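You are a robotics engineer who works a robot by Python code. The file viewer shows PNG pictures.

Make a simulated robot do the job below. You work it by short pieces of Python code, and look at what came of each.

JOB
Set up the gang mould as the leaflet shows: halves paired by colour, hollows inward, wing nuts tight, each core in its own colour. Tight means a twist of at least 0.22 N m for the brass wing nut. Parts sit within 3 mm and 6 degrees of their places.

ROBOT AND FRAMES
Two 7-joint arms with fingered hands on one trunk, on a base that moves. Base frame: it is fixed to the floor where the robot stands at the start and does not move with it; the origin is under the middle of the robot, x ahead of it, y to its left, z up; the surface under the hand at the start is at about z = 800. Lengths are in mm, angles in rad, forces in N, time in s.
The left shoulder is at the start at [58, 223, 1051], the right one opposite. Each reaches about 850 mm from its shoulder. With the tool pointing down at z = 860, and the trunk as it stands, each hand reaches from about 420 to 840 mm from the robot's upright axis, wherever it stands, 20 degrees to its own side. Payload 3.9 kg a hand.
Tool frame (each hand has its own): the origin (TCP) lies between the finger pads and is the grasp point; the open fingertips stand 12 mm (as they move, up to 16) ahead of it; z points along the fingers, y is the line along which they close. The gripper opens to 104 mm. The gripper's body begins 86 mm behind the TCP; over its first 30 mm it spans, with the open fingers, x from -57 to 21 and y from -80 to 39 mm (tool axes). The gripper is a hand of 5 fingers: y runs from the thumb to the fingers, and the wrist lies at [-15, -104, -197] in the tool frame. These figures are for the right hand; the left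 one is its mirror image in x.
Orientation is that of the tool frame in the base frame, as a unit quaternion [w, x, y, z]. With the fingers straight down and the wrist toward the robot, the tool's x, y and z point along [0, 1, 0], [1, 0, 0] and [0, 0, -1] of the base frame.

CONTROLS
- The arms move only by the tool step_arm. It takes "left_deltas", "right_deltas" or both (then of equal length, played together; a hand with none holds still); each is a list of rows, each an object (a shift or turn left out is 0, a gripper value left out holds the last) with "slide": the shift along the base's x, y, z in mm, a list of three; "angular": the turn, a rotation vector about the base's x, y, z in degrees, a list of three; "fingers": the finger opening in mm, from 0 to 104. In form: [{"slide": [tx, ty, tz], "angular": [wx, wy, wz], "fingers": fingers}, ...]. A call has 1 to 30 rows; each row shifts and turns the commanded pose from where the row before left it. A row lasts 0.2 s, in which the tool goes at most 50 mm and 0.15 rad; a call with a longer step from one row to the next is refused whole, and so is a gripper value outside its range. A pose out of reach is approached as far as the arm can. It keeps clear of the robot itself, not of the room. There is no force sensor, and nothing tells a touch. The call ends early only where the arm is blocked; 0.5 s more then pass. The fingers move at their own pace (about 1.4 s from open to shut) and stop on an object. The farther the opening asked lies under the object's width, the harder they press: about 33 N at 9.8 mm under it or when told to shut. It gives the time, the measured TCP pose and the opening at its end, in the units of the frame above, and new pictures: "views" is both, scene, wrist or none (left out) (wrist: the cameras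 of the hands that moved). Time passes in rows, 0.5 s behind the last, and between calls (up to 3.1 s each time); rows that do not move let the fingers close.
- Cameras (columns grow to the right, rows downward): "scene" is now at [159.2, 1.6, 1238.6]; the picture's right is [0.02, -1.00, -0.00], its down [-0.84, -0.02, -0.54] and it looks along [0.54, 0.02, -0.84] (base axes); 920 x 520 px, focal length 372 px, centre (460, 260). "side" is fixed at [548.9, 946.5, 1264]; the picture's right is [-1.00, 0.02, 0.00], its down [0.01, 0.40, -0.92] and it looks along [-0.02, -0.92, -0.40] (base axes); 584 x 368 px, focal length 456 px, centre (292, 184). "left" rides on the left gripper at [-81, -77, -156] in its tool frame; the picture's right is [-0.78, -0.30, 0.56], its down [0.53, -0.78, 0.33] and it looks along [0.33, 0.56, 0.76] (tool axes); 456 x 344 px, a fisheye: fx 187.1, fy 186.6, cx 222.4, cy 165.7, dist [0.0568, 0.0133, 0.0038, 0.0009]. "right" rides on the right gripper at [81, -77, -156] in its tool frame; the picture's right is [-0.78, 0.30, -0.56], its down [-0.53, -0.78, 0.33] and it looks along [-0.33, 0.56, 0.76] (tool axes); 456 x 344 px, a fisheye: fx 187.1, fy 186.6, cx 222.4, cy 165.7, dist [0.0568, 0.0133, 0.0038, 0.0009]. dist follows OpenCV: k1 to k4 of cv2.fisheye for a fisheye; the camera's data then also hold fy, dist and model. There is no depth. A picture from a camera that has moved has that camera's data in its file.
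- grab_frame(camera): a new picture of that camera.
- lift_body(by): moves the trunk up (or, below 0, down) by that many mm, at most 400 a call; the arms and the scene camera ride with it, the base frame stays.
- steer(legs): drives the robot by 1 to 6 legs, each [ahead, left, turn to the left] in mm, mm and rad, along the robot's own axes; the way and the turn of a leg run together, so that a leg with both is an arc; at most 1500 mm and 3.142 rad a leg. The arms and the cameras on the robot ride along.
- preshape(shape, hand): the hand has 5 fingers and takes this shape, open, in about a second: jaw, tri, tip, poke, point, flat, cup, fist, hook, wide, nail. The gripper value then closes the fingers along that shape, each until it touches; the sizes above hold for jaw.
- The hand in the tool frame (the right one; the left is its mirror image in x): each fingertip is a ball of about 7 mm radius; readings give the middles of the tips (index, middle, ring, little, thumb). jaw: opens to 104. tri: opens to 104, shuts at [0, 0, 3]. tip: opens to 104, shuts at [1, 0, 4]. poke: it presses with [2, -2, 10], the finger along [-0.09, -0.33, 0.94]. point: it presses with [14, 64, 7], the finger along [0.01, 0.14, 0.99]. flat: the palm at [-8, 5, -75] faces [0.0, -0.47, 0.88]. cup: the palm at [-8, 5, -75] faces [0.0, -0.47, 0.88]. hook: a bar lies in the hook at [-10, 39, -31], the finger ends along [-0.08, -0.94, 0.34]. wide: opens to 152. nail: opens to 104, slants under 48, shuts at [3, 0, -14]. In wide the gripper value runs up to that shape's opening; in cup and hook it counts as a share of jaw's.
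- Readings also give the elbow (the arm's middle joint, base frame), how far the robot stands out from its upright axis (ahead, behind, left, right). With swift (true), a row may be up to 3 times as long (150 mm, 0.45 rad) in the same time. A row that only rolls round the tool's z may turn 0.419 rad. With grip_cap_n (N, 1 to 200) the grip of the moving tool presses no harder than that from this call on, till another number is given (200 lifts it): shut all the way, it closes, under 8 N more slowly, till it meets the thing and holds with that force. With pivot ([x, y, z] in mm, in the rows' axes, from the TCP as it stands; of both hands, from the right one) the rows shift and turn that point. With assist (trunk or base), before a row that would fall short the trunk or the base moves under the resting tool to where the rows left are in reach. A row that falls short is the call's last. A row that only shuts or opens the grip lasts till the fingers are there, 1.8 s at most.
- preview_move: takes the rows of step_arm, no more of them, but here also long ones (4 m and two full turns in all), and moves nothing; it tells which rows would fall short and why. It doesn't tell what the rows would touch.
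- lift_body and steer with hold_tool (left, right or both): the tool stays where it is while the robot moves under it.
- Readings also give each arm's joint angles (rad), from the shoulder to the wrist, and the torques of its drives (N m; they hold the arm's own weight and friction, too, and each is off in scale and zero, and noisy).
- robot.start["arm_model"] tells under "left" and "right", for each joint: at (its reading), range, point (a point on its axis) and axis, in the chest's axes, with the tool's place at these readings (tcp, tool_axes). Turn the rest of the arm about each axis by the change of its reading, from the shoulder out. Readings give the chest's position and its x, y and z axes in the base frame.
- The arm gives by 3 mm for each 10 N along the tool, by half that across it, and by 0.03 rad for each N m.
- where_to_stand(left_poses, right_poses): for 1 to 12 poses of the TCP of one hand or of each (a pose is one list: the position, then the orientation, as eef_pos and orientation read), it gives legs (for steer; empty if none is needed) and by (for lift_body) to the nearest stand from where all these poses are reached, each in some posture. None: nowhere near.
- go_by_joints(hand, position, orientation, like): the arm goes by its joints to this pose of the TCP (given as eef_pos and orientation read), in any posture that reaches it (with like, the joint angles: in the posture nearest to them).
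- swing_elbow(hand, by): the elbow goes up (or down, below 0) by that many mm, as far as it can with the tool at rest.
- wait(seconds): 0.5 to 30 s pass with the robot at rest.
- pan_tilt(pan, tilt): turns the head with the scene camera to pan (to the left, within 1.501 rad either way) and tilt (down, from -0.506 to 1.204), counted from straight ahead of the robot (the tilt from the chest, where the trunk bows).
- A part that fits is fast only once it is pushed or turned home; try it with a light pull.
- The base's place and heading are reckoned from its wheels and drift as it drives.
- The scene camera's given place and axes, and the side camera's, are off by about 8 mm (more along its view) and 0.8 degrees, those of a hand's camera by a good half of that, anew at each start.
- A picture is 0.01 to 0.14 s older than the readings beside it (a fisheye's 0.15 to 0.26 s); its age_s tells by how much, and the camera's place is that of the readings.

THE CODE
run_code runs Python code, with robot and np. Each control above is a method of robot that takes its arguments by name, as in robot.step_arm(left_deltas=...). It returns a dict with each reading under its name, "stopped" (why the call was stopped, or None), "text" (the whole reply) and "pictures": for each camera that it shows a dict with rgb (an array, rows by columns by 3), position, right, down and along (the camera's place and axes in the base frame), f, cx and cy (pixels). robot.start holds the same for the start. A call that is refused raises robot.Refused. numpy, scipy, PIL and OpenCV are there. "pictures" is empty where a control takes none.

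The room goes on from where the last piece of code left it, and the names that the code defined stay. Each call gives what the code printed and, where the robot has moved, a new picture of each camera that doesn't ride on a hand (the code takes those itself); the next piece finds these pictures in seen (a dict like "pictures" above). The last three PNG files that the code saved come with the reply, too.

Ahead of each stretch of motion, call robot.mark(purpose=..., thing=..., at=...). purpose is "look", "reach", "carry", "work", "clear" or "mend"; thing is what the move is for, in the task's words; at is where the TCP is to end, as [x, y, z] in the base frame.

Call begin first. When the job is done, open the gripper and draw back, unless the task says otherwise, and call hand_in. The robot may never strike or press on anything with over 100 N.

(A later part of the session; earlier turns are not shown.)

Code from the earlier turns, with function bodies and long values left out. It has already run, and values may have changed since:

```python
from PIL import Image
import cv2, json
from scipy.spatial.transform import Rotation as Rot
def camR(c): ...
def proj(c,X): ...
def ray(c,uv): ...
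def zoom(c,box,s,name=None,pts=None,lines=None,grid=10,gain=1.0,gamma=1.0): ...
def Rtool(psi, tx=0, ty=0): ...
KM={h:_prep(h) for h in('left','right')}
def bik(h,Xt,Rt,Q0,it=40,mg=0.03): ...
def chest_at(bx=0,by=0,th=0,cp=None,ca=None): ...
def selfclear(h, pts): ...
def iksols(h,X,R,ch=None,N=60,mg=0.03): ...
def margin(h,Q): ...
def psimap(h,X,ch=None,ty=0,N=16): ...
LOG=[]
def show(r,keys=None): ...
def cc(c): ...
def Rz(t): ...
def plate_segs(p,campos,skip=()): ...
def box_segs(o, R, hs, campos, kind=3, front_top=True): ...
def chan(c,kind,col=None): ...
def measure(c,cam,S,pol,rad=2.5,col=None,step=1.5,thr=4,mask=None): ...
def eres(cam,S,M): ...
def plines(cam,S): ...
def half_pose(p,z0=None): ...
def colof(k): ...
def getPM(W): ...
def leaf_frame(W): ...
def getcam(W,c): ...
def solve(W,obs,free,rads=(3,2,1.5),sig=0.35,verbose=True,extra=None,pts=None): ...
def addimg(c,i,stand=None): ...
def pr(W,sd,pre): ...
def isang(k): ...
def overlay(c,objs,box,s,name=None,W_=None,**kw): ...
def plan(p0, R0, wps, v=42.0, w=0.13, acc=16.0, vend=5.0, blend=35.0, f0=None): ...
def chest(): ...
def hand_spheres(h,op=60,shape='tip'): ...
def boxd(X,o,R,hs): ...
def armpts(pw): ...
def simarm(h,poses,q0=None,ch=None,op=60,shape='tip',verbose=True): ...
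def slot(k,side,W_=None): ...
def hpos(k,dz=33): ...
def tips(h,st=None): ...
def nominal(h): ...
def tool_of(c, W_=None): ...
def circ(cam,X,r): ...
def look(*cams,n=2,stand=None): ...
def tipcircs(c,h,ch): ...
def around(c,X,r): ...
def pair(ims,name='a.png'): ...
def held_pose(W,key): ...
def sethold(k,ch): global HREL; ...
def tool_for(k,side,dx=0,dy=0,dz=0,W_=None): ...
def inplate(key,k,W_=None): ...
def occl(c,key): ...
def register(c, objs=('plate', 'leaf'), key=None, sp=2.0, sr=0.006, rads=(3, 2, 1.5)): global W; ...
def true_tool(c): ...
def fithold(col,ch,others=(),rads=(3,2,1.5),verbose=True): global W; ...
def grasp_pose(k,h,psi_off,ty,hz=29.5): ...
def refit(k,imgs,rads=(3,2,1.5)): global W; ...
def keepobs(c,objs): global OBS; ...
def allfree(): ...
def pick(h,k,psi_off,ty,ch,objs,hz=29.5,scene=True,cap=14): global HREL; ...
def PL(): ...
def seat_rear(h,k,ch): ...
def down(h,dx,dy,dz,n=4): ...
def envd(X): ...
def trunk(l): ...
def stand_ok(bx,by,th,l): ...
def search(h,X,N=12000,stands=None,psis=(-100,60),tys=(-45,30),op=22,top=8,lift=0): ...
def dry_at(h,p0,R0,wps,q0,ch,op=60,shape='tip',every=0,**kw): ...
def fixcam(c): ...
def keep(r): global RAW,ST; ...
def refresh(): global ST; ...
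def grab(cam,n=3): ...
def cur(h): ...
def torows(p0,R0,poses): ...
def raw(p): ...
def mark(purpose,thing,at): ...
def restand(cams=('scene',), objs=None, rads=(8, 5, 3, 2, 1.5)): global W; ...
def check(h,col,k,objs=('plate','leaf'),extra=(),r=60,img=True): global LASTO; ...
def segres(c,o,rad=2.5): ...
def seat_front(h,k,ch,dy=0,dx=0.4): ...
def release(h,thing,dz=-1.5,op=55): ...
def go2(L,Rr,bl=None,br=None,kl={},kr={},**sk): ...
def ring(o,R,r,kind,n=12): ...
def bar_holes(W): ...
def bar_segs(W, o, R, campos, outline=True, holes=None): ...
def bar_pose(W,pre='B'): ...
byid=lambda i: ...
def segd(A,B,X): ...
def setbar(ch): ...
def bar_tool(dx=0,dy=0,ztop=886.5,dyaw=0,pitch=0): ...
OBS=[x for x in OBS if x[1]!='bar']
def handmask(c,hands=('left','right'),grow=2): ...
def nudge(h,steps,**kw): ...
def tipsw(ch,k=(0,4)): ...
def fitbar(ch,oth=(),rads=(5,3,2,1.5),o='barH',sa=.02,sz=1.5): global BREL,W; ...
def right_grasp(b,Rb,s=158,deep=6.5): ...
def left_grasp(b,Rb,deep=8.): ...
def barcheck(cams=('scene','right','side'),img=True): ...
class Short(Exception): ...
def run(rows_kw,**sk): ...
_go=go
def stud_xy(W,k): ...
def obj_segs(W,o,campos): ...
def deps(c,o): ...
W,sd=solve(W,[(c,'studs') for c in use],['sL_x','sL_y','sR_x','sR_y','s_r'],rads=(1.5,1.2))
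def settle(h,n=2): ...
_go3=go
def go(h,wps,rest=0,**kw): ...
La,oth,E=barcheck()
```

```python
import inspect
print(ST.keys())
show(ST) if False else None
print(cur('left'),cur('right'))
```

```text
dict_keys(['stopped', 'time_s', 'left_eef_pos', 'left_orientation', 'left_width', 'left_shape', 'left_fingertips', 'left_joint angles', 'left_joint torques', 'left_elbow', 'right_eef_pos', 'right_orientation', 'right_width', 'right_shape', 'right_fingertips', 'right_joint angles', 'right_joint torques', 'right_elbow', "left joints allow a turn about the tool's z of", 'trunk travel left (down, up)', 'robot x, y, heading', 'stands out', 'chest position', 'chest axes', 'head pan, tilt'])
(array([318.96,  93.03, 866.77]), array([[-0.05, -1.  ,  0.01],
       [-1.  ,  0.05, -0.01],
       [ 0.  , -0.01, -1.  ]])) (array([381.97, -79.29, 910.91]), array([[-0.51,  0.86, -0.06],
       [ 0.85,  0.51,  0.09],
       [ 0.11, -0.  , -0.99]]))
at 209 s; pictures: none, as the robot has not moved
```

```python
p,R=cur('left');print(p,ST['left_joint torques'])
mark('carry','bar',p+[0,0,-11])
nudge('left',[[0,0,-2.5],[0,0,-3],[0,0,-3],[0,0,-2],[0,0,-.8],[0,0,0]])
print(cur('left')[0],ST['left_width'],ST['left_joint torques'])
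La,oth,E=barcheck()
print(bar_pose(W,'BH'))
```

```text
[318.96  93.03 866.77] [12.62, -0.05, 4.56, 4.44, 0.74, -0.24, 0.16]
[318.98  94.89 856.73] 30.4 [11.92, 1.34, 4.17, 4.48, 0.54, -0.33, 0.14]
L171/('plate', (0, 1, 2, 3)):66:0.07 L171/leaf:5:0.13
L171 shift [-0.07 -0.91  0.26] rot [-0.14  0.01  0.05]
S172/('plate', (0, 1, 2, 3)):169:0.16 S172/leaf:91:0.17
S172 shift [ 0.23 -0.1  -0.  ] rot [ 0.01  0.02 -0.  ]
R173/('plate', (0, 1, 2, 3)):125:0.09 R173/leaf:40:0.06
R173 shift [-0.39  0.55  0.51] rot [-0.07 -0.04  0.07]
L171/barH:55:0.25 S172/barH:75:0.13 R173/barH:61:0.16 D174/barH:82:0.12
bar [319.37  94.06 861.28] yaw,roll,pitch [-93.06  -0.42  -0.16] sd [0.14 0.13 0.33] [0.07 1.12 0.19] in hand [-0.5  -0.43 -4.09] [  0.52  -0.28 179.21]
hole bottom minus stud top: left [ -0.28   0.09 -20.47] right [  0.28   0.09 -19.52] w 30.4
(array([319.37,  94.06, 861.28]), array([[-0.05,  1.  ,  0.01],
       [-1.  , -0.05,  0.  ],
       [ 0.  , -0.01,  1.  ]]))
at 210 s; pictures: scene, side, a.png
```

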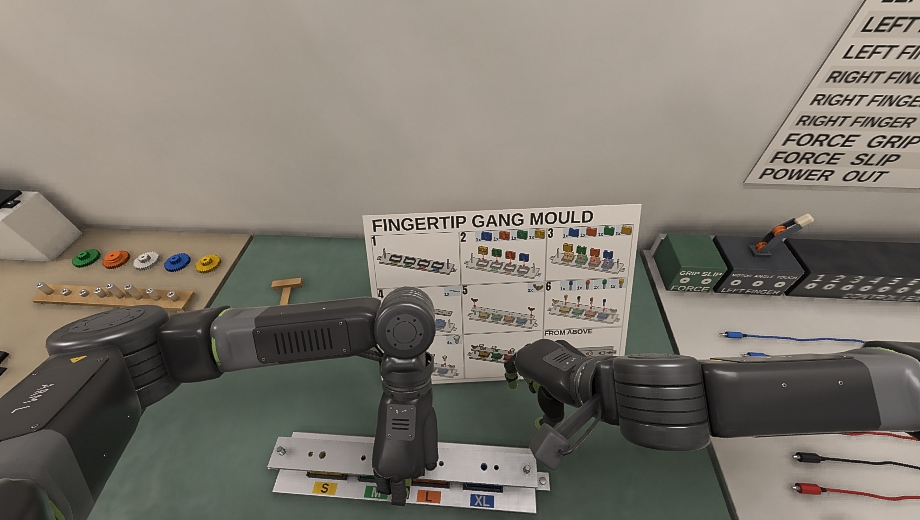

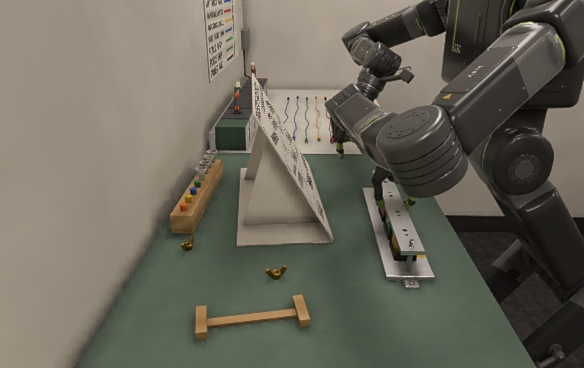

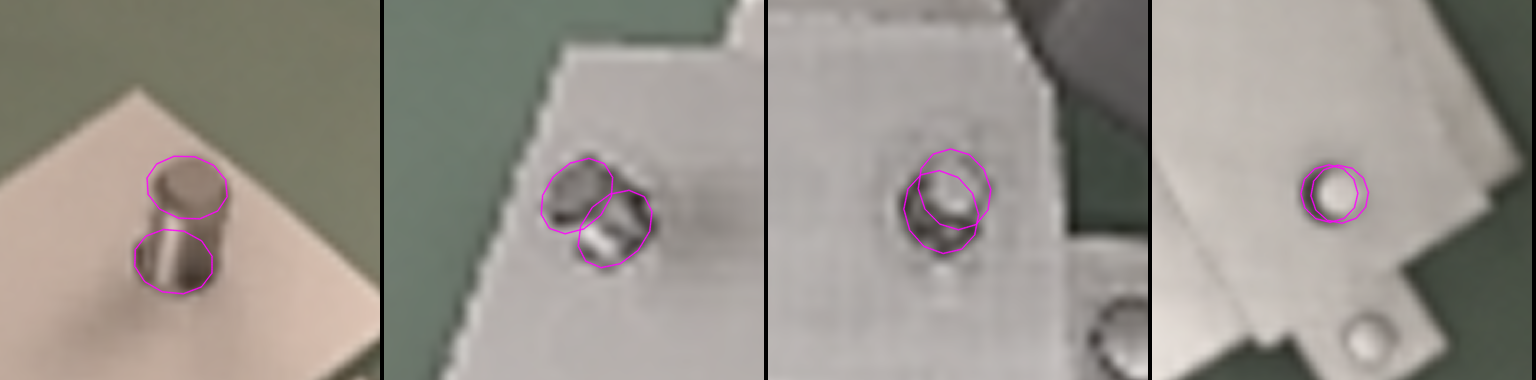

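```python
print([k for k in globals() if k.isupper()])
IM=globals().get('IM') or globals().get('IMG')
print(type(IM), list(IM.keys())[-20:] if isinstance(IM,dict) else None)
ims=[]
for k,c in IM.items():
    cam=getcam(W,c)
    for nm,X in(('n1',np.array([563,268,813.])),('n2',np.array([735,169,813.]))):
        d=X-cam['position'];u=proj(cam,X)[0];h,w=c['rgb'].shape[:2]
        if d@cam['along']>0 and 10<u[0]<w-10 and 10<u[1]<h-10:
            f=np.linalg.norm(proj(cam,X+camR(cam)[:,0])[0]-u)
            if f>0.62: print(k,nm,'px/mm %.2f'%f,u.round(),cam['position'].round())
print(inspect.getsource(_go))
```

```text
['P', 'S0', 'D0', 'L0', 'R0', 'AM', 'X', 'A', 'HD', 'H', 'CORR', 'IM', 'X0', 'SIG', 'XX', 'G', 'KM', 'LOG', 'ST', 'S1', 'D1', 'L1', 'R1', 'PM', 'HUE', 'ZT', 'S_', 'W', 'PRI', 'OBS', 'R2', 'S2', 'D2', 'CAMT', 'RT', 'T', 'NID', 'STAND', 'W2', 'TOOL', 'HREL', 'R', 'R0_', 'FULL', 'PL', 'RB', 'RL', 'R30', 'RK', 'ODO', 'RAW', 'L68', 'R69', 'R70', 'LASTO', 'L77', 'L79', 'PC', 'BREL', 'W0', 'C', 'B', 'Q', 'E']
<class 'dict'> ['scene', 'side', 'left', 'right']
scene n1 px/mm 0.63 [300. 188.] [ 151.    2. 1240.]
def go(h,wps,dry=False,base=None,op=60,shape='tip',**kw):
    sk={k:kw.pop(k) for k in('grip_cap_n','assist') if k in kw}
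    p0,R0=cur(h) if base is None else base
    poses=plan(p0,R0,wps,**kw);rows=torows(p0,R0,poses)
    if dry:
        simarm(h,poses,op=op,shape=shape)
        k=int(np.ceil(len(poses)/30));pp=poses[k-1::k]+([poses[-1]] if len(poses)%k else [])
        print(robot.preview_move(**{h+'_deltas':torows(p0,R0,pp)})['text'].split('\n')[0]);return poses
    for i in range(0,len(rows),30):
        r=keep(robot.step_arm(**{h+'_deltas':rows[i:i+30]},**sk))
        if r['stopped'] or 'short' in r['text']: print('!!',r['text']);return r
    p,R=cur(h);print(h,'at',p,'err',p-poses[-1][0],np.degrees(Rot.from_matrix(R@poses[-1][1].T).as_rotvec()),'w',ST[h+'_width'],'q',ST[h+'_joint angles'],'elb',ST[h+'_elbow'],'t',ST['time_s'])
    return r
at 210 s; pictures: none, as the robot has not moved
```

```python
allim={}
for k,v in list(globals().items()):
    if isinstance(v,dict) and 'rgb' in v and 'id' in v: allim[v['id']]=v
for o in OBS:
    c=o[0] if isinstance(o,(tuple,list)) else o
    if isinstance(c,dict) and 'id' in c: allim[c['id']]=c
print(len(allim))
best={'n1':[],'n2':[]}
for k,c in allim.items():
    try: cam=getcam(W,c)
    except Exception as e: continue
    for nm,X in(('n1',np.array([563,268,813.])),('n2',np.array([735,169,813.]))):
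        d=X-cam['position'];u=proj(cam,X)[0];h,w=c['rgb'].shape[:2]
        if d@cam['along']>0 and 10<u[0]<w-10 and 10<u[1]<h-10:
            f=np.linalg.norm(proj(cam,X+camR(cam)[:,0])[0]-u);best[nm].append((round(f,2),k))
for nm in best: print(nm,sorted(best[nm])[::-1][:8])
Dn=look('side',n=4);Sn=look('scene',n=2)
ims=[zoom(Dn,around(Dn,np.array([563,268,813.]),20),10,grid=0,gamma=.7),zoom(Dn,around(Dn,np.array([735,169,813.]),20),10,grid=0,gamma=.7)]
for f,k in sorted(best['n1'])[::-1][:2]: ims.append(zoom(allim[k],around(allim[k],np.array([563,268,813.]),20),10,grid=0,gamma=.7))
pair(ims)
```

```text
39
n1 [(np.float64(0.9), 'L77'), (np.float64(0.79), 'L88'), (np.float64(0.66), 'R139'), (np.float64(0.63), 'S0'), (np.float64(0.57), 'D2'), (np.float64(0.57), 'D142'), (np.float64(0.57), 'D1'), (np.float64(0.57), 'D0')]
n2 [(np.float64(0.79), 'L79'), (np.float64(0.71), 'L77'), (np.float64(0.55), 'S0'), (np.float64(0.51), 'D2'), (np.float64(0.51), 'D142'), (np.float64(0.51), 'D1'), (np.float64(0.51), 'D0'), (np.float64(0.47), 'R139')]
at 210 s; pictures: a.png
```

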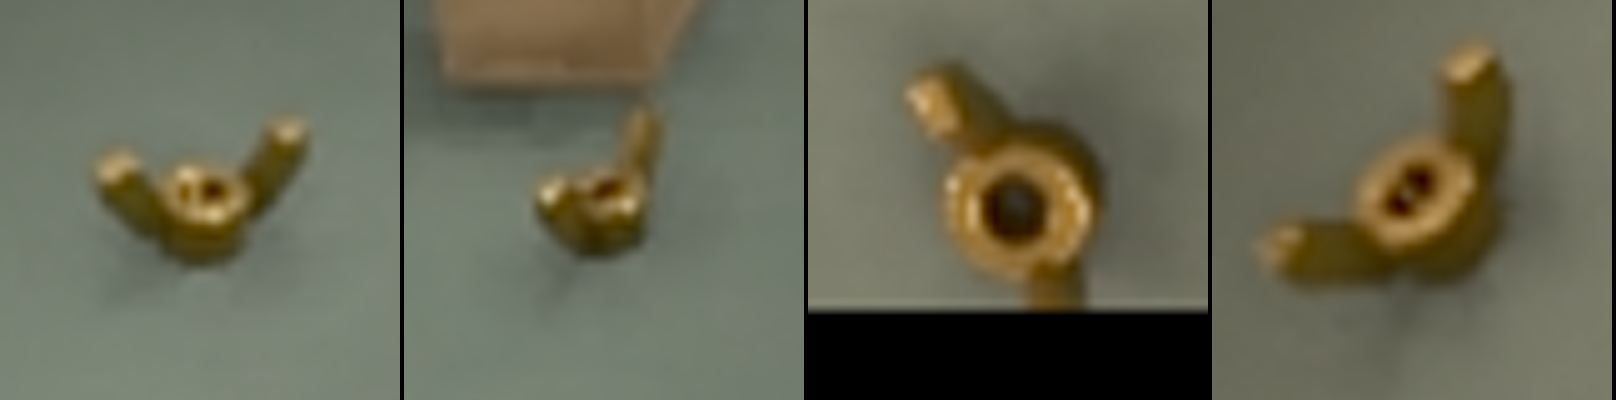

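```python
from scipy.optimize import least_squares
from scipy.ndimage import gaussian_filter
NS=dict(r=8.,h=10.,a0=7.,z0=6.,a1=16.,z1=18.,wr=3.2)
def pixrays(cam,box,ss=1):
    x0,y0,x1,y1=box;U=np.stack(np.meshgrid(np.arange(x0,x1,1/ss)+.5/ss,np.arange(y0,y1,1/ss)+.5/ss),-1)
    u=U.reshape(-1,2)
    if cam.get('model')=='fisheye':
        D=np.array([ray(cam,p) for p in u])
    else: D=np.array([ray(cam,p) for p in u])
    return D.reshape(U.shape[:2]+(3,))
def sd_nut(X,S):
    q0=np.hypot(X[...,0],X[...,1])-S['r']+.8;q1=np.abs(X[...,2]-S['h']/2)-S['h']/2+.8
    d=np.minimum(np.maximum(q0,q1),0)+np.hypot(np.maximum(q0,0),np.maximum(q1,0))-.8
    Y=X.copy();Y[...,0]=np.abs(Y[...,0]);a=np.array([S['a0'],0,S['z0']]);b=np.array([S['a1'],0,S['z1']])
    t=np.clip((Y-a)@(b-a)/((b-a)@(b-a)),0,1);e=Y-a-t[...,None]*(b-a);e[...,1]*=S['wr']/S.get('wt',S['wr'])
    return np.minimum(d,np.linalg.norm(e,axis=-1)-S['wr'])
def sil(o,D,p,R,S):
    # least signed distance along each ray (mm)
    o_=R.T@(o-p);D_=D@R;t0=((np.array([0,0,9.])-o_)*D_).sum(-1)
    T=t0[...,None]+np.linspace(-22,22,45);return sd_nut(o_+T[...,None]*D_[...,None,:],S).min(-1),t0
def brass(c,box):
    x0,y0,x1,y1=box;im=c['flt'][y0:y1,x0:x1] if 'flt' in c else c['rgb'][y0:y1,x0:x1].astype(float)
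    return (im[...,0]-im[...,2])/(im[...,0]+im[...,2]+25)
def nutview(c,X,r=27):
    cam=getcam(W,c);u=proj(cam,X+[0,0,9])[0];f=np.linalg.norm(proj(cam,X+[0,0,9]+camR(cam)[:,0])[0]-u);h,w=c['rgb'].shape[:2];k=r*f
    box=(max(0,int(u[0]-k)),max(0,int(u[1]-k)),min(w,int(u[0]+k)),min(h,int(u[1]+k)));D=pixrays(cam,box)
    return dict(c=c,cam=cam,box=box,D=D,f=f,Y=brass(c,box),ok=np.ones(D.shape[:2],bool))
def nutres(v,p,R,S,soft=.8):
    d,_=sil(v['cam']['position'],v['D'],p,R,S);m=1/(1+np.exp(np.clip(d*v['f']/soft*1.6,-30,30)));ok=v['ok']
    A=np.c_[m[ok],np.ones(ok.sum())];k=np.linalg.lstsq(A,v['Y'][ok],rcond=None)[0];v['m']=m;v['k']=k
    return (A@k-v['Y'][ok])
def nutimg(v,p,R,S,s=None):
    s=s or 380/(v['box'][2]-v['box'][0]);o=zoom(v['c'],v['box'],s,grid=0,gamma=.75);d,_=sil(v['cam']['position'],v['D'],p,R,S)
    d=cv2.resize(d.astype(np.float32),(o.shape[1],o.shape[0]),interpolation=cv2.INTER_CUBIC);e=(d<0).astype(np.uint8);e=e-cv2.erode(e,np.ones((3,3),np.uint8));o[e>0]=(255,0,255);return o
V=[nutview(allim[k],np.array([563,268,803.])) for k in('L77','L88')]+[nutview(Dn,np.array([563,268,803.]))]
keys=['r','h','a0','z0','a1','z1','wr']
def f(x):
    S=dict(zip(keys,x[3:10]));out=[]
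    for i,v in enumerate(V): out.append(nutres(v,np.array([x[0],x[1],803.])+camR(v['cam'])[:,:2]@x[10+2*i:12+2*i],Rz(np.radians(x[2])),S))
    return np.concatenate(out+[x[10:]*.1,(x[3:10]-np.array([NS[k] for k in keys]))*.03])
best_=None
for a0 in(-25,0,25):
    s=least_squares(f,np.r_[563,268,a0,[NS[k] for k in keys],np.zeros(6)],diff_step=None,x_scale=1.,max_nfev=25)
    print(s.cost,s.x)
    if best_ is None or s.cost<best_.cost:best_=s
x=best_.x;S=dict(zip(keys,x[3:10]))
pair([nutimg(v,np.array([x[0],x[1],803.])+camR(v['cam'])[:,:2]@x[10+2*i:12+2*i],Rz(np.radians(x[2])),S) for i,v in enumerate(V)])
```

```text
2.978602745314922 [561.65 267.03  19.56   8.38   9.07   7.56   5.35  15.36  14.78   3.77  -0.65   0.93  -1.38   0.04  -0.79  -0.94]
2.9758051283048124 [561.65 267.02  19.56   8.3    9.36   7.41   5.32  15.37  14.92   3.77  -0.61   0.88  -1.31   0.12  -0.76  -0.84]
2.9756655075062257 [561.65 267.04  19.57   8.31   9.37   7.56   5.5   15.37  14.94   3.77  -0.6    0.87  -1.3    0.11  -0.77  -0.82]
at 210 s; pictures: a.png
```

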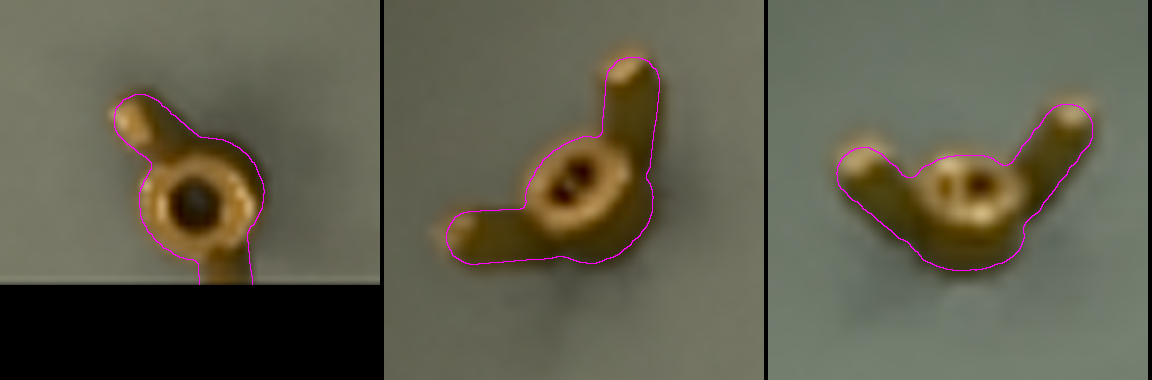

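```python
NS.update(S);NS['wr']=3.7
print(np.array(ST['left_fingertips']))
for st in LOG:
    if st['left_shape']=='tri': print(st['time_s'],st['left_width'],st['left_fingertips'][0],st['left_fingertips'][1],st['left_fingertips'][2],st['left_fingertips'][3],st['left_fingertips'][4]) if st is LOG[-1] or abs(st['left_width']-30.4)>3 else None
p0,R0_=cur('left')
N1=np.array([561.7,267.0,803.])
wp=[(p0+[0,0,55],R0_,50),(np.array([440,200,915.]),Rtool(-125),44),(N1+[0,0,75],Rtool(-70.4),36),(N1+[0,0,42],Rtool(-70.4),32)]
ps=plan(p0,R0_,wp,f0=50);o=simarm('left',ps,op=40,shape='jaw')
for k in range(0,len(o),2):print(k,o[k][0],o[k][2][3].round())
```

```text
[[ -8.   24.5   3.9]
 [  8.3  23.1   4.5]
 [ 26.9  -5.2 -64.8]
 [ 36.5  -5.8 -69.4]
 [ -0.2 -25.6   3.3]]
150.1 99.9 [-8.4, 58.1, 2.6] [8.9, 52.1, 4.0] [25.0, -7.0, -55.4] [35.7, -8.3, -62.4] [0.3, -59.1, 2.0]
151.8 53.6 [-8.3, 34.6, 3.9] [9.2, 33.5, 3.6] [25.0, -7.0, -55.4] [35.7, -8.3, -62.4] [-0.3, -34.1, 1.9]
161.4 20.5 [-8.2, 17.6, 3.4] [8.9, 17.0, 2.7] [24.2, -6.8, -55.1] [37.3, -8.4, -62.6] [-0.5, -17.8, 1.9]
163.3 20.5 [-8.2, 17.6, 3.4] [8.9, 17.0, 2.7] [24.2, -6.8, -55.1] [37.3, -8.4, -62.6] [-0.5, -17.8, 1.9]
175.0 96.8 [-8.0, 55.8, 4.0] [8.6, 57.1, 4.2] [24.6, -7.1, -56.0] [35.6, -7.7, -61.9] [0.8, -57.6, 1.4]
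176.7 45.0 [-9.6, 28.7, 4.2] [9.6, 29.8, 4.0] [25.5, -6.5, -54.9] [35.6, -7.7, -61.9] [-0.2, -30.1, 2.9]
178.3 45.9 [-9.3, 30.3, 4.2] [9.6, 29.8, 4.0] [25.5, -6.5, -54.9] [35.6, -7.7, -61.9] [-0.3, -31.0, 3.4]
179.2 41.7 [-9.1, 26.2, 4.3] [8.6, 27.8, 4.5] [25.5, -6.5, -54.9] [35.6, -7.7, -61.9] [-0.2, -27.3, 3.1]
179.9 35.2 [-9.5, 23.5, 4.5] [8.7, 24.2, 3.7] [25.5, -6.5, -54.9] [35.6, -7.7, -61.9] [-0.4, -27.1, 2.4]
181.0 26.9 [-7.0, 21.2, 2.4] [8.8, 20.9, 3.3] [25.6, -5.6, -63.6] [36.3, -6.6, -69.3] [0.2, -20.1, 3.2]
182.5 26.8 [-7.0, 21.2, 2.4] [8.8, 20.9, 3.3] [25.0, -4.7, -64.9] [37.9, -5.2, -70.0] [0.2, -20.1, 3.2]
186.8 26.4 [-7.3, 22.1, 3.8] [8.7, 21.6, 4.7] [24.5, -3.5, -64.9] [37.9, -5.2, -70.0] [-1.7, -20.2, 2.6]
188.1 26.4 [-7.3, 22.1, 3.8] [8.7, 21.6, 4.7] [24.5, -3.5, -64.9] [37.9, -5.2, -70.0] [-1.7, -20.2, 2.6]
189.4 26.4 [-7.3, 22.1, 3.8] [8.7, 21.6, 4.7] [24.5, -3.5, -64.9] [37.9, -5.2, -70.0] [-1.7, -20.2, 2.6]
190.5 43.9 [-8.0, 30.5, 3.9] [9.2, 29.5, 2.2] [25.7, -6.4, -60.8] [36.4, -7.1, -67.3] [-1.4, -29.3, 2.1]
192.2 43.9 [-8.7, 27.9, 4.2] [8.9, 28.2, 3.7] [24.8, -6.8, -54.1] [36.6, -7.5, -62.3] [0.1, -29.4, 2.6]
192.7 43.9 [-8.7, 27.9, 4.2] [8.9, 28.2, 3.7] [24.8, -6.8, -54.1] [36.6, -7.5, -62.3] [0.1, -29.4, 2.6]
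209.8 30.4 [-8.0, 24.5, 3.9] [8.3, 23.1, 4.5] [26.9, -5.2, -64.8] [36.5, -5.8, -69.4] [-0.2, -25.6, 3.3]
sim: rows 22 max err 0.0 end q [ 0.89  1.   -1.18  1.52  1.77 -0.92 -0.99] elbow [ 272.  490. 1115.] {('hand', 'leaf'): (8, 12, 23), ('hand', 'table'): (28, 21, 18)}
0 [ 1.01  0.54 -1.48  2.01  1.68 -1.69 -1.7 ] [ 366.  374. 1075.]
2 [ 1.06  0.59 -1.4   2.05  1.78 -1.7  -1.62] [ 366.  391. 1094.]
4 [ 1.05  0.71 -1.34  2.01  1.8  -1.64 -1.59] [ 346.  423. 1104.]
6 [ 1.04  0.82 -1.29  1.96  1.83 -1.57 -1.55] [ 327.  449. 1113.]
8 [ 1.02  0.9  -1.25  1.9   1.86 -1.5  -1.49] [ 308.  468. 1121.]
10 [ 1.01  0.97 -1.21  1.84  1.88 -1.42 -1.43] [ 292.  483. 1128.]
12 [ 0.99  1.   -1.19  1.77  1.87 -1.32 -1.35] [ 282.  490. 1130.]
14 [ 0.97  1.03 -1.17  1.71  1.86 -1.22 -1.25] [ 275.  494. 1131.]
16 [ 0.95  1.04 -1.17  1.64  1.83 -1.1  -1.12] [ 271.  496. 1130.]
18 [ 0.94  1.04 -1.17  1.59  1.78 -1.   -0.97] [ 270.  496. 1129.]
20 [ 0.9   1.01 -1.18  1.54  1.77 -0.93 -0.97] [ 271.  492. 1119.]
at 210 s; pictures: none, as the robot has not moved
```

```python
p0,R0_=cur('left')
mark('clear','bar',p0+[0,0,55])
keep(robot.step_arm(left_deltas=[{'fingers':48}]))
mark('reach','wing nut',N1+[0,0,10])
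wp=[(p0+[0,8,58],R0_,48),(np.array([420,235,915.]),Rtool(-125),42),(N1+[-8,0,78],Rtool(-72),34),(N1+[0,0,40],Rtool(-70.4),30)]
ps=plan(p0,R0_,wp,f0=48);o=simarm('left',ps,op=40,shape='tip')
go('left',wp,f0=48,rest=1)
La,Sn,Dn=look('left','scene','side')
Image.fromarray(zoom(La,(0,0,456,344),2.5,grid=0,gamma=.8)).save('a.png')
```

```text
sim: rows 22 max err 0.0 end q [ 0.9   1.   -1.21  1.51  1.78 -0.91 -0.99] elbow [ 273.  490. 1117.] {('hand', 'leaf'): (45, 13, 16), ('hand', 'table'): (28, 21, 9)}
left at [561.15 267.76 842.91] err [-0.55  0.76 -0.09] w 29.4 q [0.915, 1.014, -1.222, 1.539, 1.768, -0.894, -0.97] elb [272.6, 493.8, 1116.8] t 216.8
at 217 s; pictures: scene, side, a.png
```

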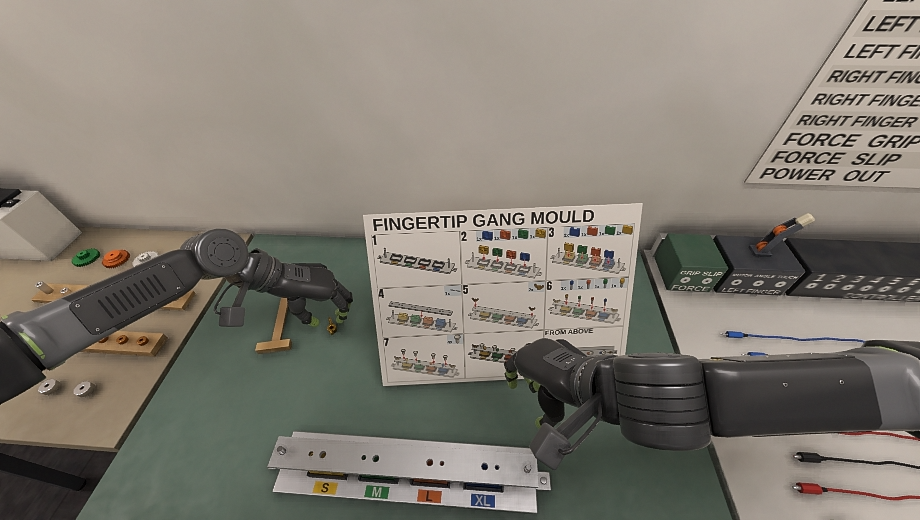

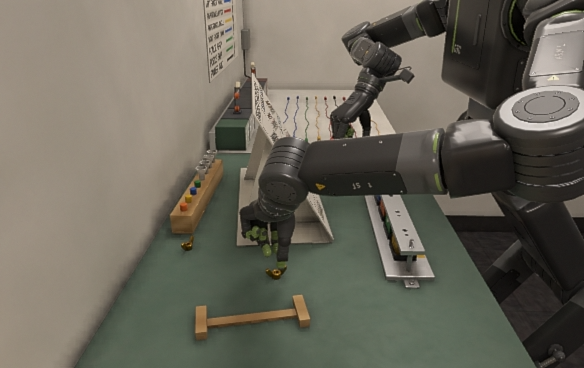

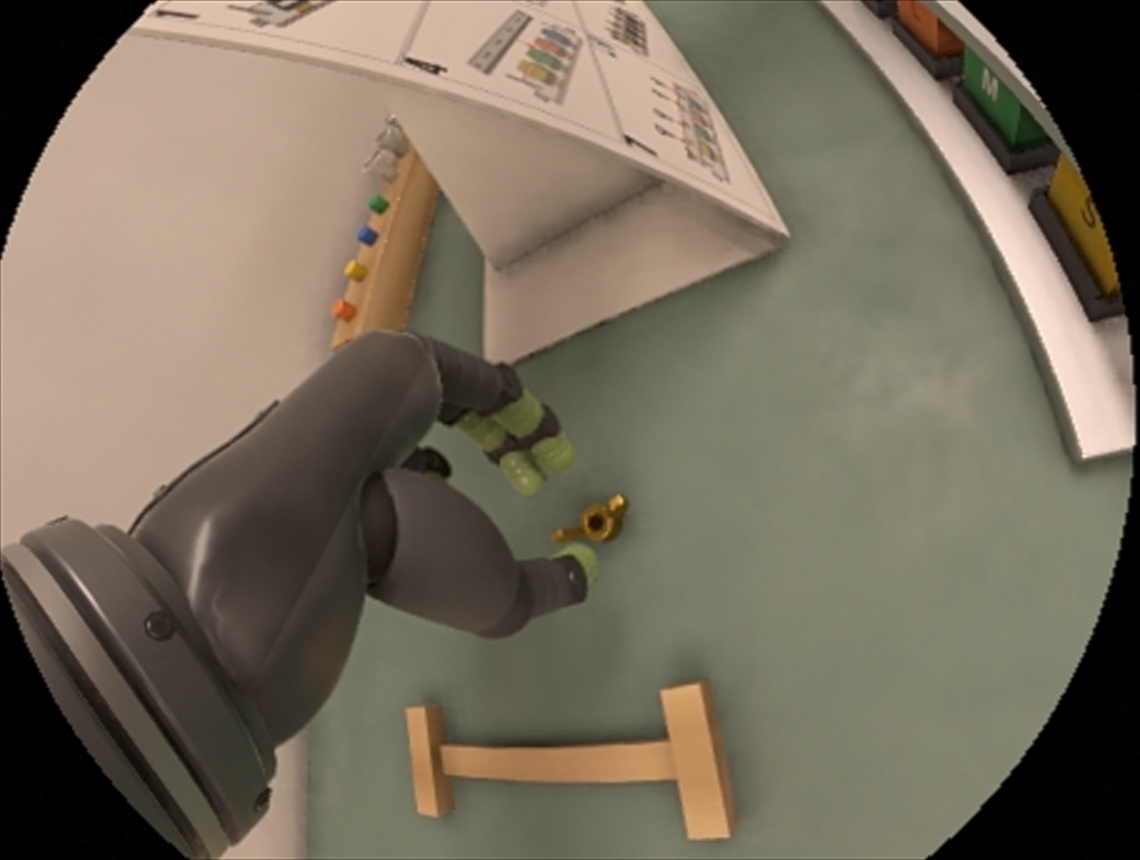

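```python
def greenmask(v,grow=1):
    x0,y0,x1,y1=v['box'];im=v['c']['flt'][y0:y1,x0:x1];g=((im[...,1]-im[...,0])>-4)&((im[...,1]-im[...,2])/(im[...,1]+im[...,2]+25)>.17)
    g=cv2.morphologyEx(g.astype(np.uint8),cv2.MORPH_OPEN,np.ones((3,3),np.uint8));return cv2.dilate(g,np.ones((2*grow+1,)*2,np.uint8))>0
def nutR(t,a=0,b=0): return Rz(np.radians(t))@Rot.from_euler('xy',[a,b],degrees=True).as_matrix()
def fitnut(cs,p,t,free=(0,1,3),pri=(3,3,1,20,4,4),ab=(0,0),img=True,off=(0,.7,.7),r=26,name='a.png',S=None):
    S=S or NS;V=[nutview(c,p,r) for c in cs]
    for v in V: v['ok']=~greenmask(v)
    x0=np.r_[p,t,ab];free=list(free);n=len(free)
    def un(x):
        y=x0.copy();y[free]+=x[:n];return y
    def pp(y,x,i,v): return y[:3]+camR(v['cam'])[:,:2]@x[n+2*i:n+2*i+2]*off[min(i,len(off)-1)]
    def f(x):
        y=un(x);out=[nutres(v,pp(y,x,i,v),nutR(*y[3:]),S)/.15 for i,v in enumerate(V)]
        return np.concatenate(out+[x[:n]/np.array(pri)[free],x[n:]])
    s=least_squares(f,np.zeros(n+2*len(V))+1e-3,diff_step=None,jac='2-point',loss='soft_l1',f_scale=1.,max_nfev=30);y=un(s.x)
    sd=np.sqrt(np.diag(np.linalg.inv(s.jac.T@s.jac)))[:n]
    print('nut',y[:3],'turn,tilts',y[3:],'sd',sd,'cost %.0f'%s.cost)
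    if img:pair([nutimg(v,pp(y,s.x,i,v),nutR(*y[3:]),S) for i,v in enumerate(V)],name)
    return y
register(La,('leaf',PL()))
y=fitnut([La,Sn],N1,19.6)
p,R=true_tool(La);print(p,cur('left')[0],np.degrees(Rot.from_matrix(R@Rtool(-70.4).T).as_rotvec()))
print(tipsw(La,(0,1,4)))
cam=getcam(W,La);Image.fromarray(zoom(La,around(La,p+[0,0,-15],40),11,grid=0,gamma=.8,lines=[circ(cam,t,r) for t,r in zip(tipsw(La,(0,1,4)),(6,6,7))])).save('b.png')
```

```text
L177/leaf:35:0.06 L177/('plate', (0, 1, 2, 3)):0:0.00
L177 shift [ 0.51  0.33 -0.31] rot [ 0.04 -0.01  0.05]
nut [562.42 267.76 803.  ] turn,tilts [20.38  0.    0.  ] sd [0.15 0.12 0.65] cost 79
[561.73 268.27 842.6 ] [561.15 267.76 842.91] [ 0.22 -0.21  0.01]
[[562.22 244.89 838.81]
 [577.79 250.65 838.69]
 [554.22 289.38 839.95]]
at 217 s; pictures: a.png, b.png
```

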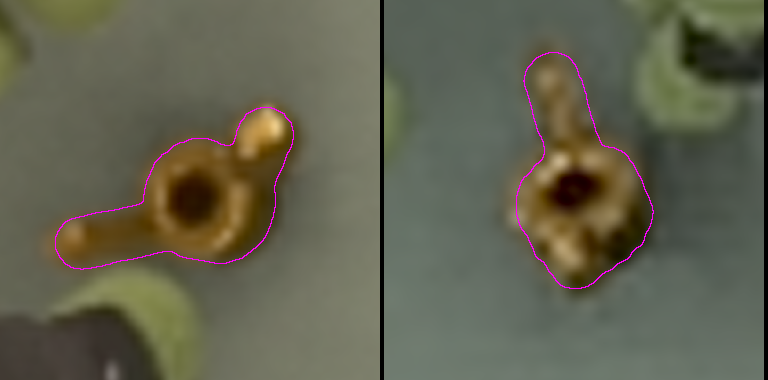

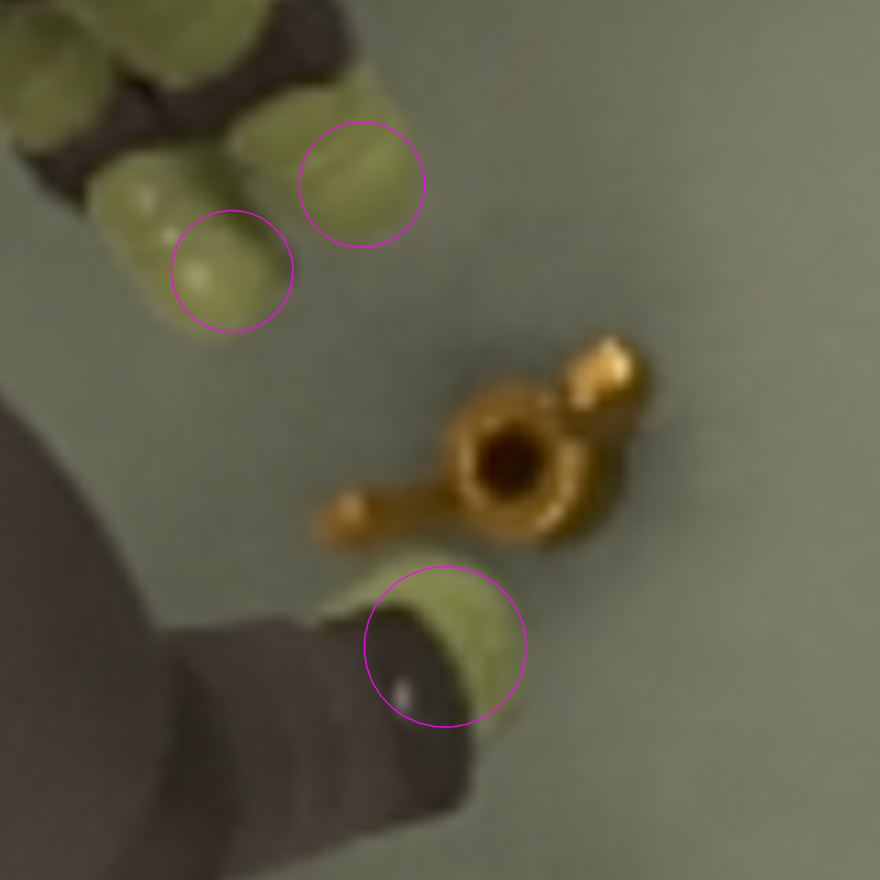

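```python
N1=y[:3].copy();Rg=Rtool(y[3]-90);pt,Rt=true_tool(La)
G=N1+[0,0,9.0]-Rg[:,1]*1.8
mark('reach','wing nut',G)
go('left',[(G,Rg,23)],base=(pt,Rt),f0=30,v=14,acc=8,vend=3)
keep(robot.step_arm(left_deltas=[{'fingers':0}],grip_cap_n=14))
print(ST['left_width'],np.array(ST['left_fingertips'])[[0,1,4]])
La,Sn,Dn=look('left','scene','side');register(La,('leaf',PL()))
y=fitnut([La],N1,y[3]);p,R=true_tool(La);print(p,'in hand',R.T@(y[:3]-p))
cam=getcam(W,La);pair([zoom(La,around(La,p,30),9,grid=0,gamma=.8,lines=[circ(cam,t,r) for t,r in zip(tipsw(La,(0,1,4)),(6,6,7))]),zoom(Sn,around(Sn,p,20),13,grid=0,gamma=.7),zoom(Dn,around(Dn,p,20),13,grid=0,gamma=.7)],'b.png')
```

```text
left at [561.85 267.86 812.9 ] err [ 0.05 -1.58  0.9 ] w 22.4 q [0.866, 0.979, -1.222, 1.475, 1.77, -0.855, -1.025] elb [274.0, 483.9, 1103.8] t 218.1
7.7 [[ -8.2  10.7   3.8]
 [  9.1   8.7   3.5]
 [  0.2 -11.9   3. ]]
L180/leaf:23:0.07 L180/('plate', (0, 1, 2, 3)):0:0.00
L180 shift [ 0.24  0.13 -0.15] rot [ 0.02 -0.02  0.02]
nut [562.71 267.04 803.  ] turn,tilts [18.21  0.    0.  ] sd [0.15 0.14 0.72] cost 60
[562.6  267.72 812.6 ] in hand [-0.16  0.69  9.59]
at 219 s; pictures: scene, side, a.png, b.png
```

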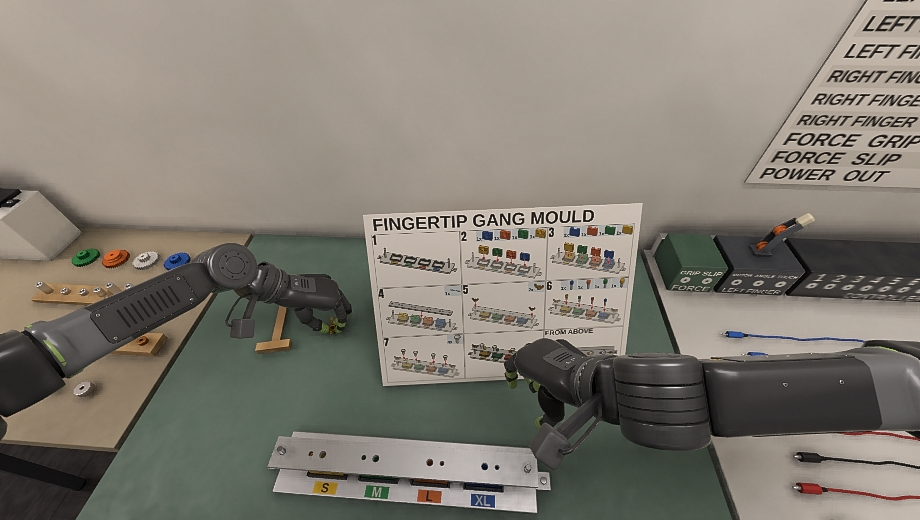

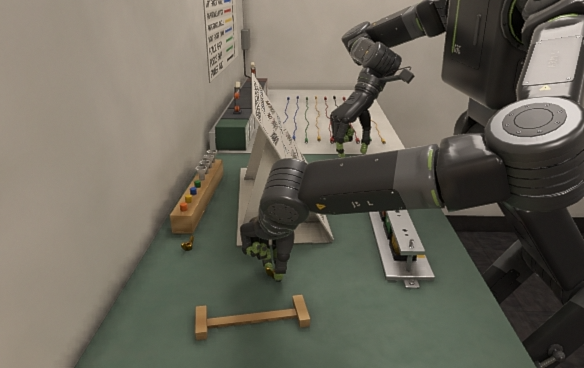

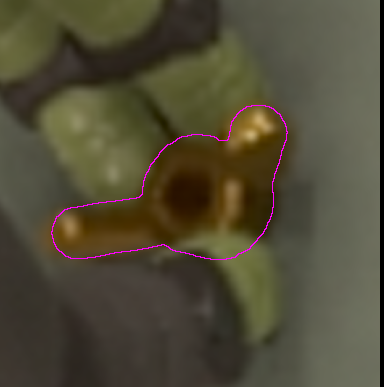

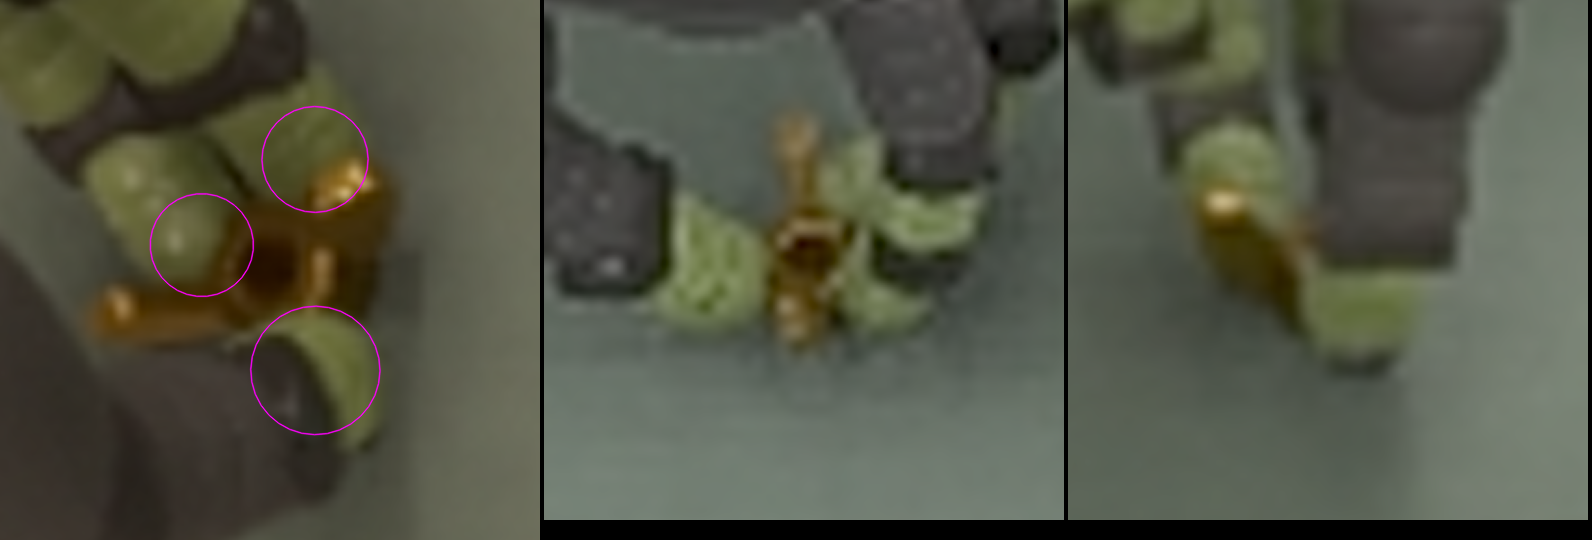

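```python
NREL=(R.T@(y[:3]-p),R.T@nutR(y[3]));REFN=La
SL=stud_xy(W,'L').copy();SR=stud_xy(W,'R').copy();print(SL,SR,W['s_r'])
SL[2]=SR[2]=873.5
for k in'xyzt':W['B_'+k]=W['BH_'+k]
W['B_a']=W['B_b']=0.
p0,R0_=cur('left')
for ps0 in(-45,-60):
    Rs=Rtool(ps0);T=SL+[0,0,4]-Rs@NREL[0]
    wp=[(p0+[0,0,60],R0_),(T+[25,0,22],Rs),(T,Rs)]+[(T+[0,0,-12],Rtool(a)) for a in np.arange(ps0,-281,-20)]
    ps=plan(p0,R0_,wp,w=.2);o=simarm('left',ps,op=10,shape='tip')
    for k in range(12,len(o),2):print(k,round(np.degrees(np.arctan2(ps[k][1][1,1],ps[k][1][0,1]))),'%.1f'%o[k][1],o[k][0],o[k][2][3].round())
print(KM['left']['lo'],KM['left']['hi'])
```

```text
[328.88 265.94 813.18] [309.83 -78.11 813.18] 3.8703191602819635
sim: rows 30 max err 0.0 end q [ 1.23  0.84 -1.9   2.4   1.08 -2.01 -2.94] elbow [ 335.  455. 1143.] {('hand', 'table'): (15, 0, 12)}
12 -92 0.0 [ 0.66  1.53 -1.25  2.23  1.82 -0.78 -1.21] [ 144.  551. 1207.]
14 -114 0.0 [ 0.72  1.4  -1.21  2.15  1.86 -1.09 -1.49] [ 172.  544. 1178.]
16 -137 0.0 [ 0.78  1.26 -1.21  2.09  1.82 -1.38 -1.71] [ 205.  531. 1151.]
18 -160 0.0 [ 0.84  1.14 -1.25  2.07  1.75 -1.61 -1.91] [ 237.  514. 1131.]
20 178 0.0 [ 0.89  1.03 -1.3   2.09  1.65 -1.81 -2.11] [ 265.  496. 1117.]
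22 155 0.0 [ 0.93  0.95 -1.38  2.14  1.53 -1.95 -2.33] [ 285.  479. 1108.]
24 132 0.0 [ 1.05  0.9  -1.57  2.23  1.39 -2.01 -2.56] [ 308.  468. 1118.]
26 111 0.0 [ 1.17  0.86 -1.78  2.33  1.23 -2.01 -2.78] [ 327.  459. 1135.]
28 98 0.0 [ 1.22  0.84 -1.88  2.39  1.11 -2.01 -2.91] [ 334.  456. 1142.]
sim: rows 30 max err 0.0 end q [ 1.48  0.74 -2.25  2.48  0.99 -1.84 -3.  ] elbow [ 368.  435. 1193.] {('hand', 'table'): (15, 0, 12)}
12 -109 0.0 [ 0.76  1.43 -1.28  2.16  1.87 -1.01 -1.44] [ 167.  546. 1187.]
14 -132 0.0 [ 0.82  1.3  -1.27  2.1   1.85 -1.3  -1.66] [ 199.  535. 1161.]
16 -154 0.0 [ 0.88  1.17 -1.29  2.07  1.79 -1.54 -1.86] [ 232.  519. 1141.]
18 -176 0.0 [ 0.93  1.06 -1.34  2.08  1.7  -1.73 -2.06] [ 261.  501. 1126.]
20 161 0.0 [ 0.96  0.98 -1.41  2.12  1.58 -1.89 -2.27] [ 284.  484. 1117.]
22 139 0.0 [ 1.    0.91 -1.49  2.2   1.43 -2.01 -2.49] [ 300.  471. 1112.]
24 117 0.0 [ 1.14  0.87 -1.73  2.3   1.28 -2.01 -2.72] [ 323.  461. 1131.]
26 95 0.0 [ 1.23  0.84 -1.91  2.4   1.09 -2.   -2.94] [ 336.  455. 1144.]
28 83 0.0 [ 1.43  0.77 -2.18  2.47  1.01 -1.88 -3.  ] [ 360.  441. 1182.]
[-1.15 -0.4  -2.57  0.03 -2.86 -2.01 -3.  ] [2.97 2.57 2.57 2.51 2.86 2.01 3.  ]
at 219 s; pictures: none, as the robot has not moved
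```

```python
p0,R0_=true_tool(La)
Rs=Rtool(-70);T=SL+[0,0,4]-Rs@NREL[0]
mark('carry','wing nut',T+[0,0,-12])
go('left',[(p0+[-4,0,62],R0_),(T+[30,0,20],Rs),(T+[0,0,8],Rs),(T,Rs)],base=(p0,R0_),v=34,acc=12,vend=3,rest=2)
def nutcheck(stud,cams=('scene','side'),free=(0,1,2,3,4,5),img=True,pri=(2,2,2,8,4,4)):
    global NREL
    La=look('left');oth=[look(c) for c in cams]
    for c in [La]+oth: register(c,(PL(),'bar','leaf'),rads=(2.5,1.5))
    p,R=true_tool(La);o=p+R@NREL[0];t,b,a=np.degrees(Rot.from_matrix(R@NREL[1]).as_euler('ZYX'))
    print('predicted',o,t,a,b,'minus stud',o-stud)
    y=fitnut([La]+oth,o,t,free=free,ab=(a,b),pri=pri,off=(0,.3,.3),img=img);print('nut base minus stud top',y[:3]-stud,'in hand',R.T@(y[:3]-p),'w',ST['left_width'])
    return La,oth,y
La,oth,y=nutcheck(SL)
def studlines(c,s):
    cam=getcam(W,c);return plines(cam,np.array(ring(s,np.eye(3),3.9,1)[0]+ring(s-[0,0,12.3],np.eye(3),3.9,1)[0]))
pair([overlay(c,['bar'],around(c,SL,r),500/2/r,grid=0,gamma=.8,lines=studlines(c,SL)) for c,r in zip([La]+oth,(40,24,20))],'b.png')
```

```text
left at [326.71 266.95 885.94] err [-2.09  0.31 -1.15] w 5.5 q [0.663, 1.646, -1.332, 2.365, 1.548, -0.506, -0.696] elb [119.8, 550.1, 1240.0] t 222.9
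L183/('plate', (0, 1, 2, 3)):114:0.11 L183/bar:209:0.10 L183/leaf:89:0.09
L183 shift [ 0.27 -0.53  0.79] rot [0.14 0.02 0.13]
S184/('plate', (0, 1, 2, 3)):207:0.19 S184/bar:135:0.18 S184/leaf:115:0.13
S184 shift [ 0.19 -0.56  0.26] rot [0.05 0.02 0.01]
Traceback (most recent call last):
  File "code105", line 13, in <module>
    La,oth,y=nutcheck(SL)
             ~~~~~~~~^^^^
  File "code105", line 8, in nutcheck
    for c in [La]+oth: register(c,(PL(),'bar','leaf'),rads=(2.5,1.5))
                       ~~~~~~~~^^^^^^^^^^^^^^^^^^^^^^^^^^^^^^^^^^^^^^
  File "code22", line 15, in register
    W,sd=solve(W,[(c,o) for o in objs],[f'i{i}_{j}' for j in range(6)],rads=rads)
         ~~~~~^^^^^^^^^^^^^^^^^^^^^^^^^^^^^^^^^^^^^^^^^^^^^^^^^^^^^^^^^^^^^^^^^^^
  File "code13", line 55, in solve
    W2=dict(W);W2[free[i]]+=1e-4;J[:,jj]=(blk(W2,m)-r)/1e-4
               ~~^^^^^^^^^
KeyError: 'iD185_0'
at 223 s; pictures: scene, side
```

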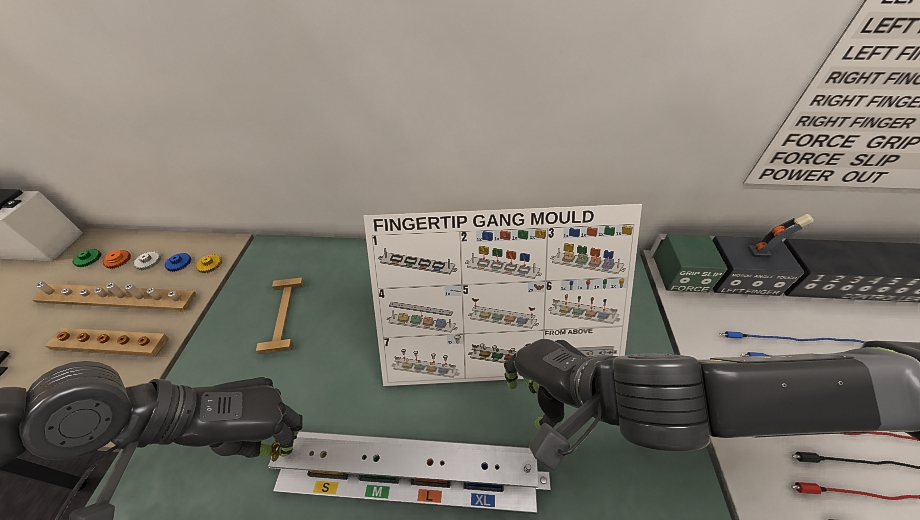

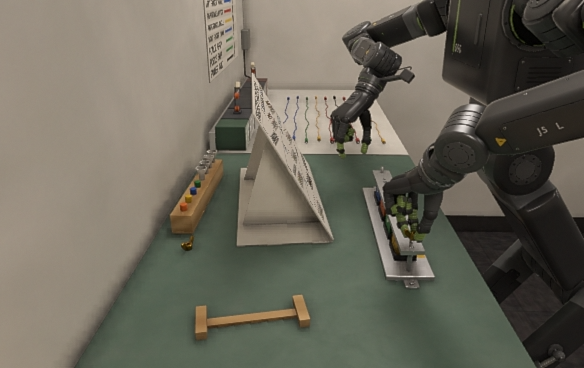

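```python
def nutcheck(stud,cams=('scene','side'),free=(0,1,2,3,4,5),img=True,pri=(2,2,2,8,4,4)):
    global NREL
    La=look('left');oth=[look(c) for c in cams]
    for c in [La]+oth:
        if c['name']!='side':register(c,(PL(),'bar','leaf'),rads=(2.5,1.5))
    p,R=true_tool(La);o=p+R@NREL[0];t,b,a=np.degrees(Rot.from_matrix(R@NREL[1]).as_euler('ZYX'))
    print('predicted',o,t,a,b,'minus stud',o-stud)
    y=fitnut([La]+oth,o,t,free=free,ab=(a,b),pri=pri,off=(0,.3,.3),img=img);print('nut base minus stud top',y[:3]-stud,'in hand',R.T@(y[:3]-p),'w',ST['left_width'])
    return La,oth,y
La,oth,y=nutcheck(SL)
def studlines(c,s):
    cam=getcam(W,c);return plines(cam,np.array(ring(s,np.eye(3),3.9,1)[0]+ring(s-[0,0,12.3],np.eye(3),3.9,1)[0]))
pair([overlay(c,['bar'],around(c,SL,r),500/2/r,grid=0,gamma=.8,lines=studlines(c,SL)) for c,r in zip([La]+oth,(40,24,20))],'b.png')
print(np.array(ST['left_fingertips'])[[0,1,4]])
bx=around(La,true_tool(La)[0],26);pair([zoom(REFN,bx,12,grid=10,gamma=.65),zoom(La,bx,12,grid=10,gamma=.65)],'c.png')
```

```text
L186/('plate', (0, 1, 2, 3)):114:0.11 L186/bar:209:0.10 L186/leaf:90:0.09
L186 shift [ 0.27 -0.52  0.81] rot [0.14 0.02 0.13]
S187/('plate', (0, 1, 2, 3)):207:0.18 S187/bar:133:0.18 S187/leaf:115:0.14
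S187 shift [ 0.19 -0.56  0.26] rot [0.05 0.02 0.01]
predicted [327.03 266.38 877.02] 18.780495817529673 0.23625023282470953 0.44117705084635284 minus stud [-1.85  0.44  3.52]
nut [326.43 265.18 877.7 ] turn,tilts [13.05  1.76  1.1 ] sd [0.39 0.36 0.48 0.72 1.67 0.91] cost 263
nut base minus stud top [-2.45 -0.77  4.2 ] in hand [-1.15  1.6   8.91] w 5.5
[[ -9.   10.5   3.9]
 [  9.1   8.7   3.5]
 [ -1.6 -11.9   2.9]]
at 223 s; pictures: a.png, b.png, c.png
```

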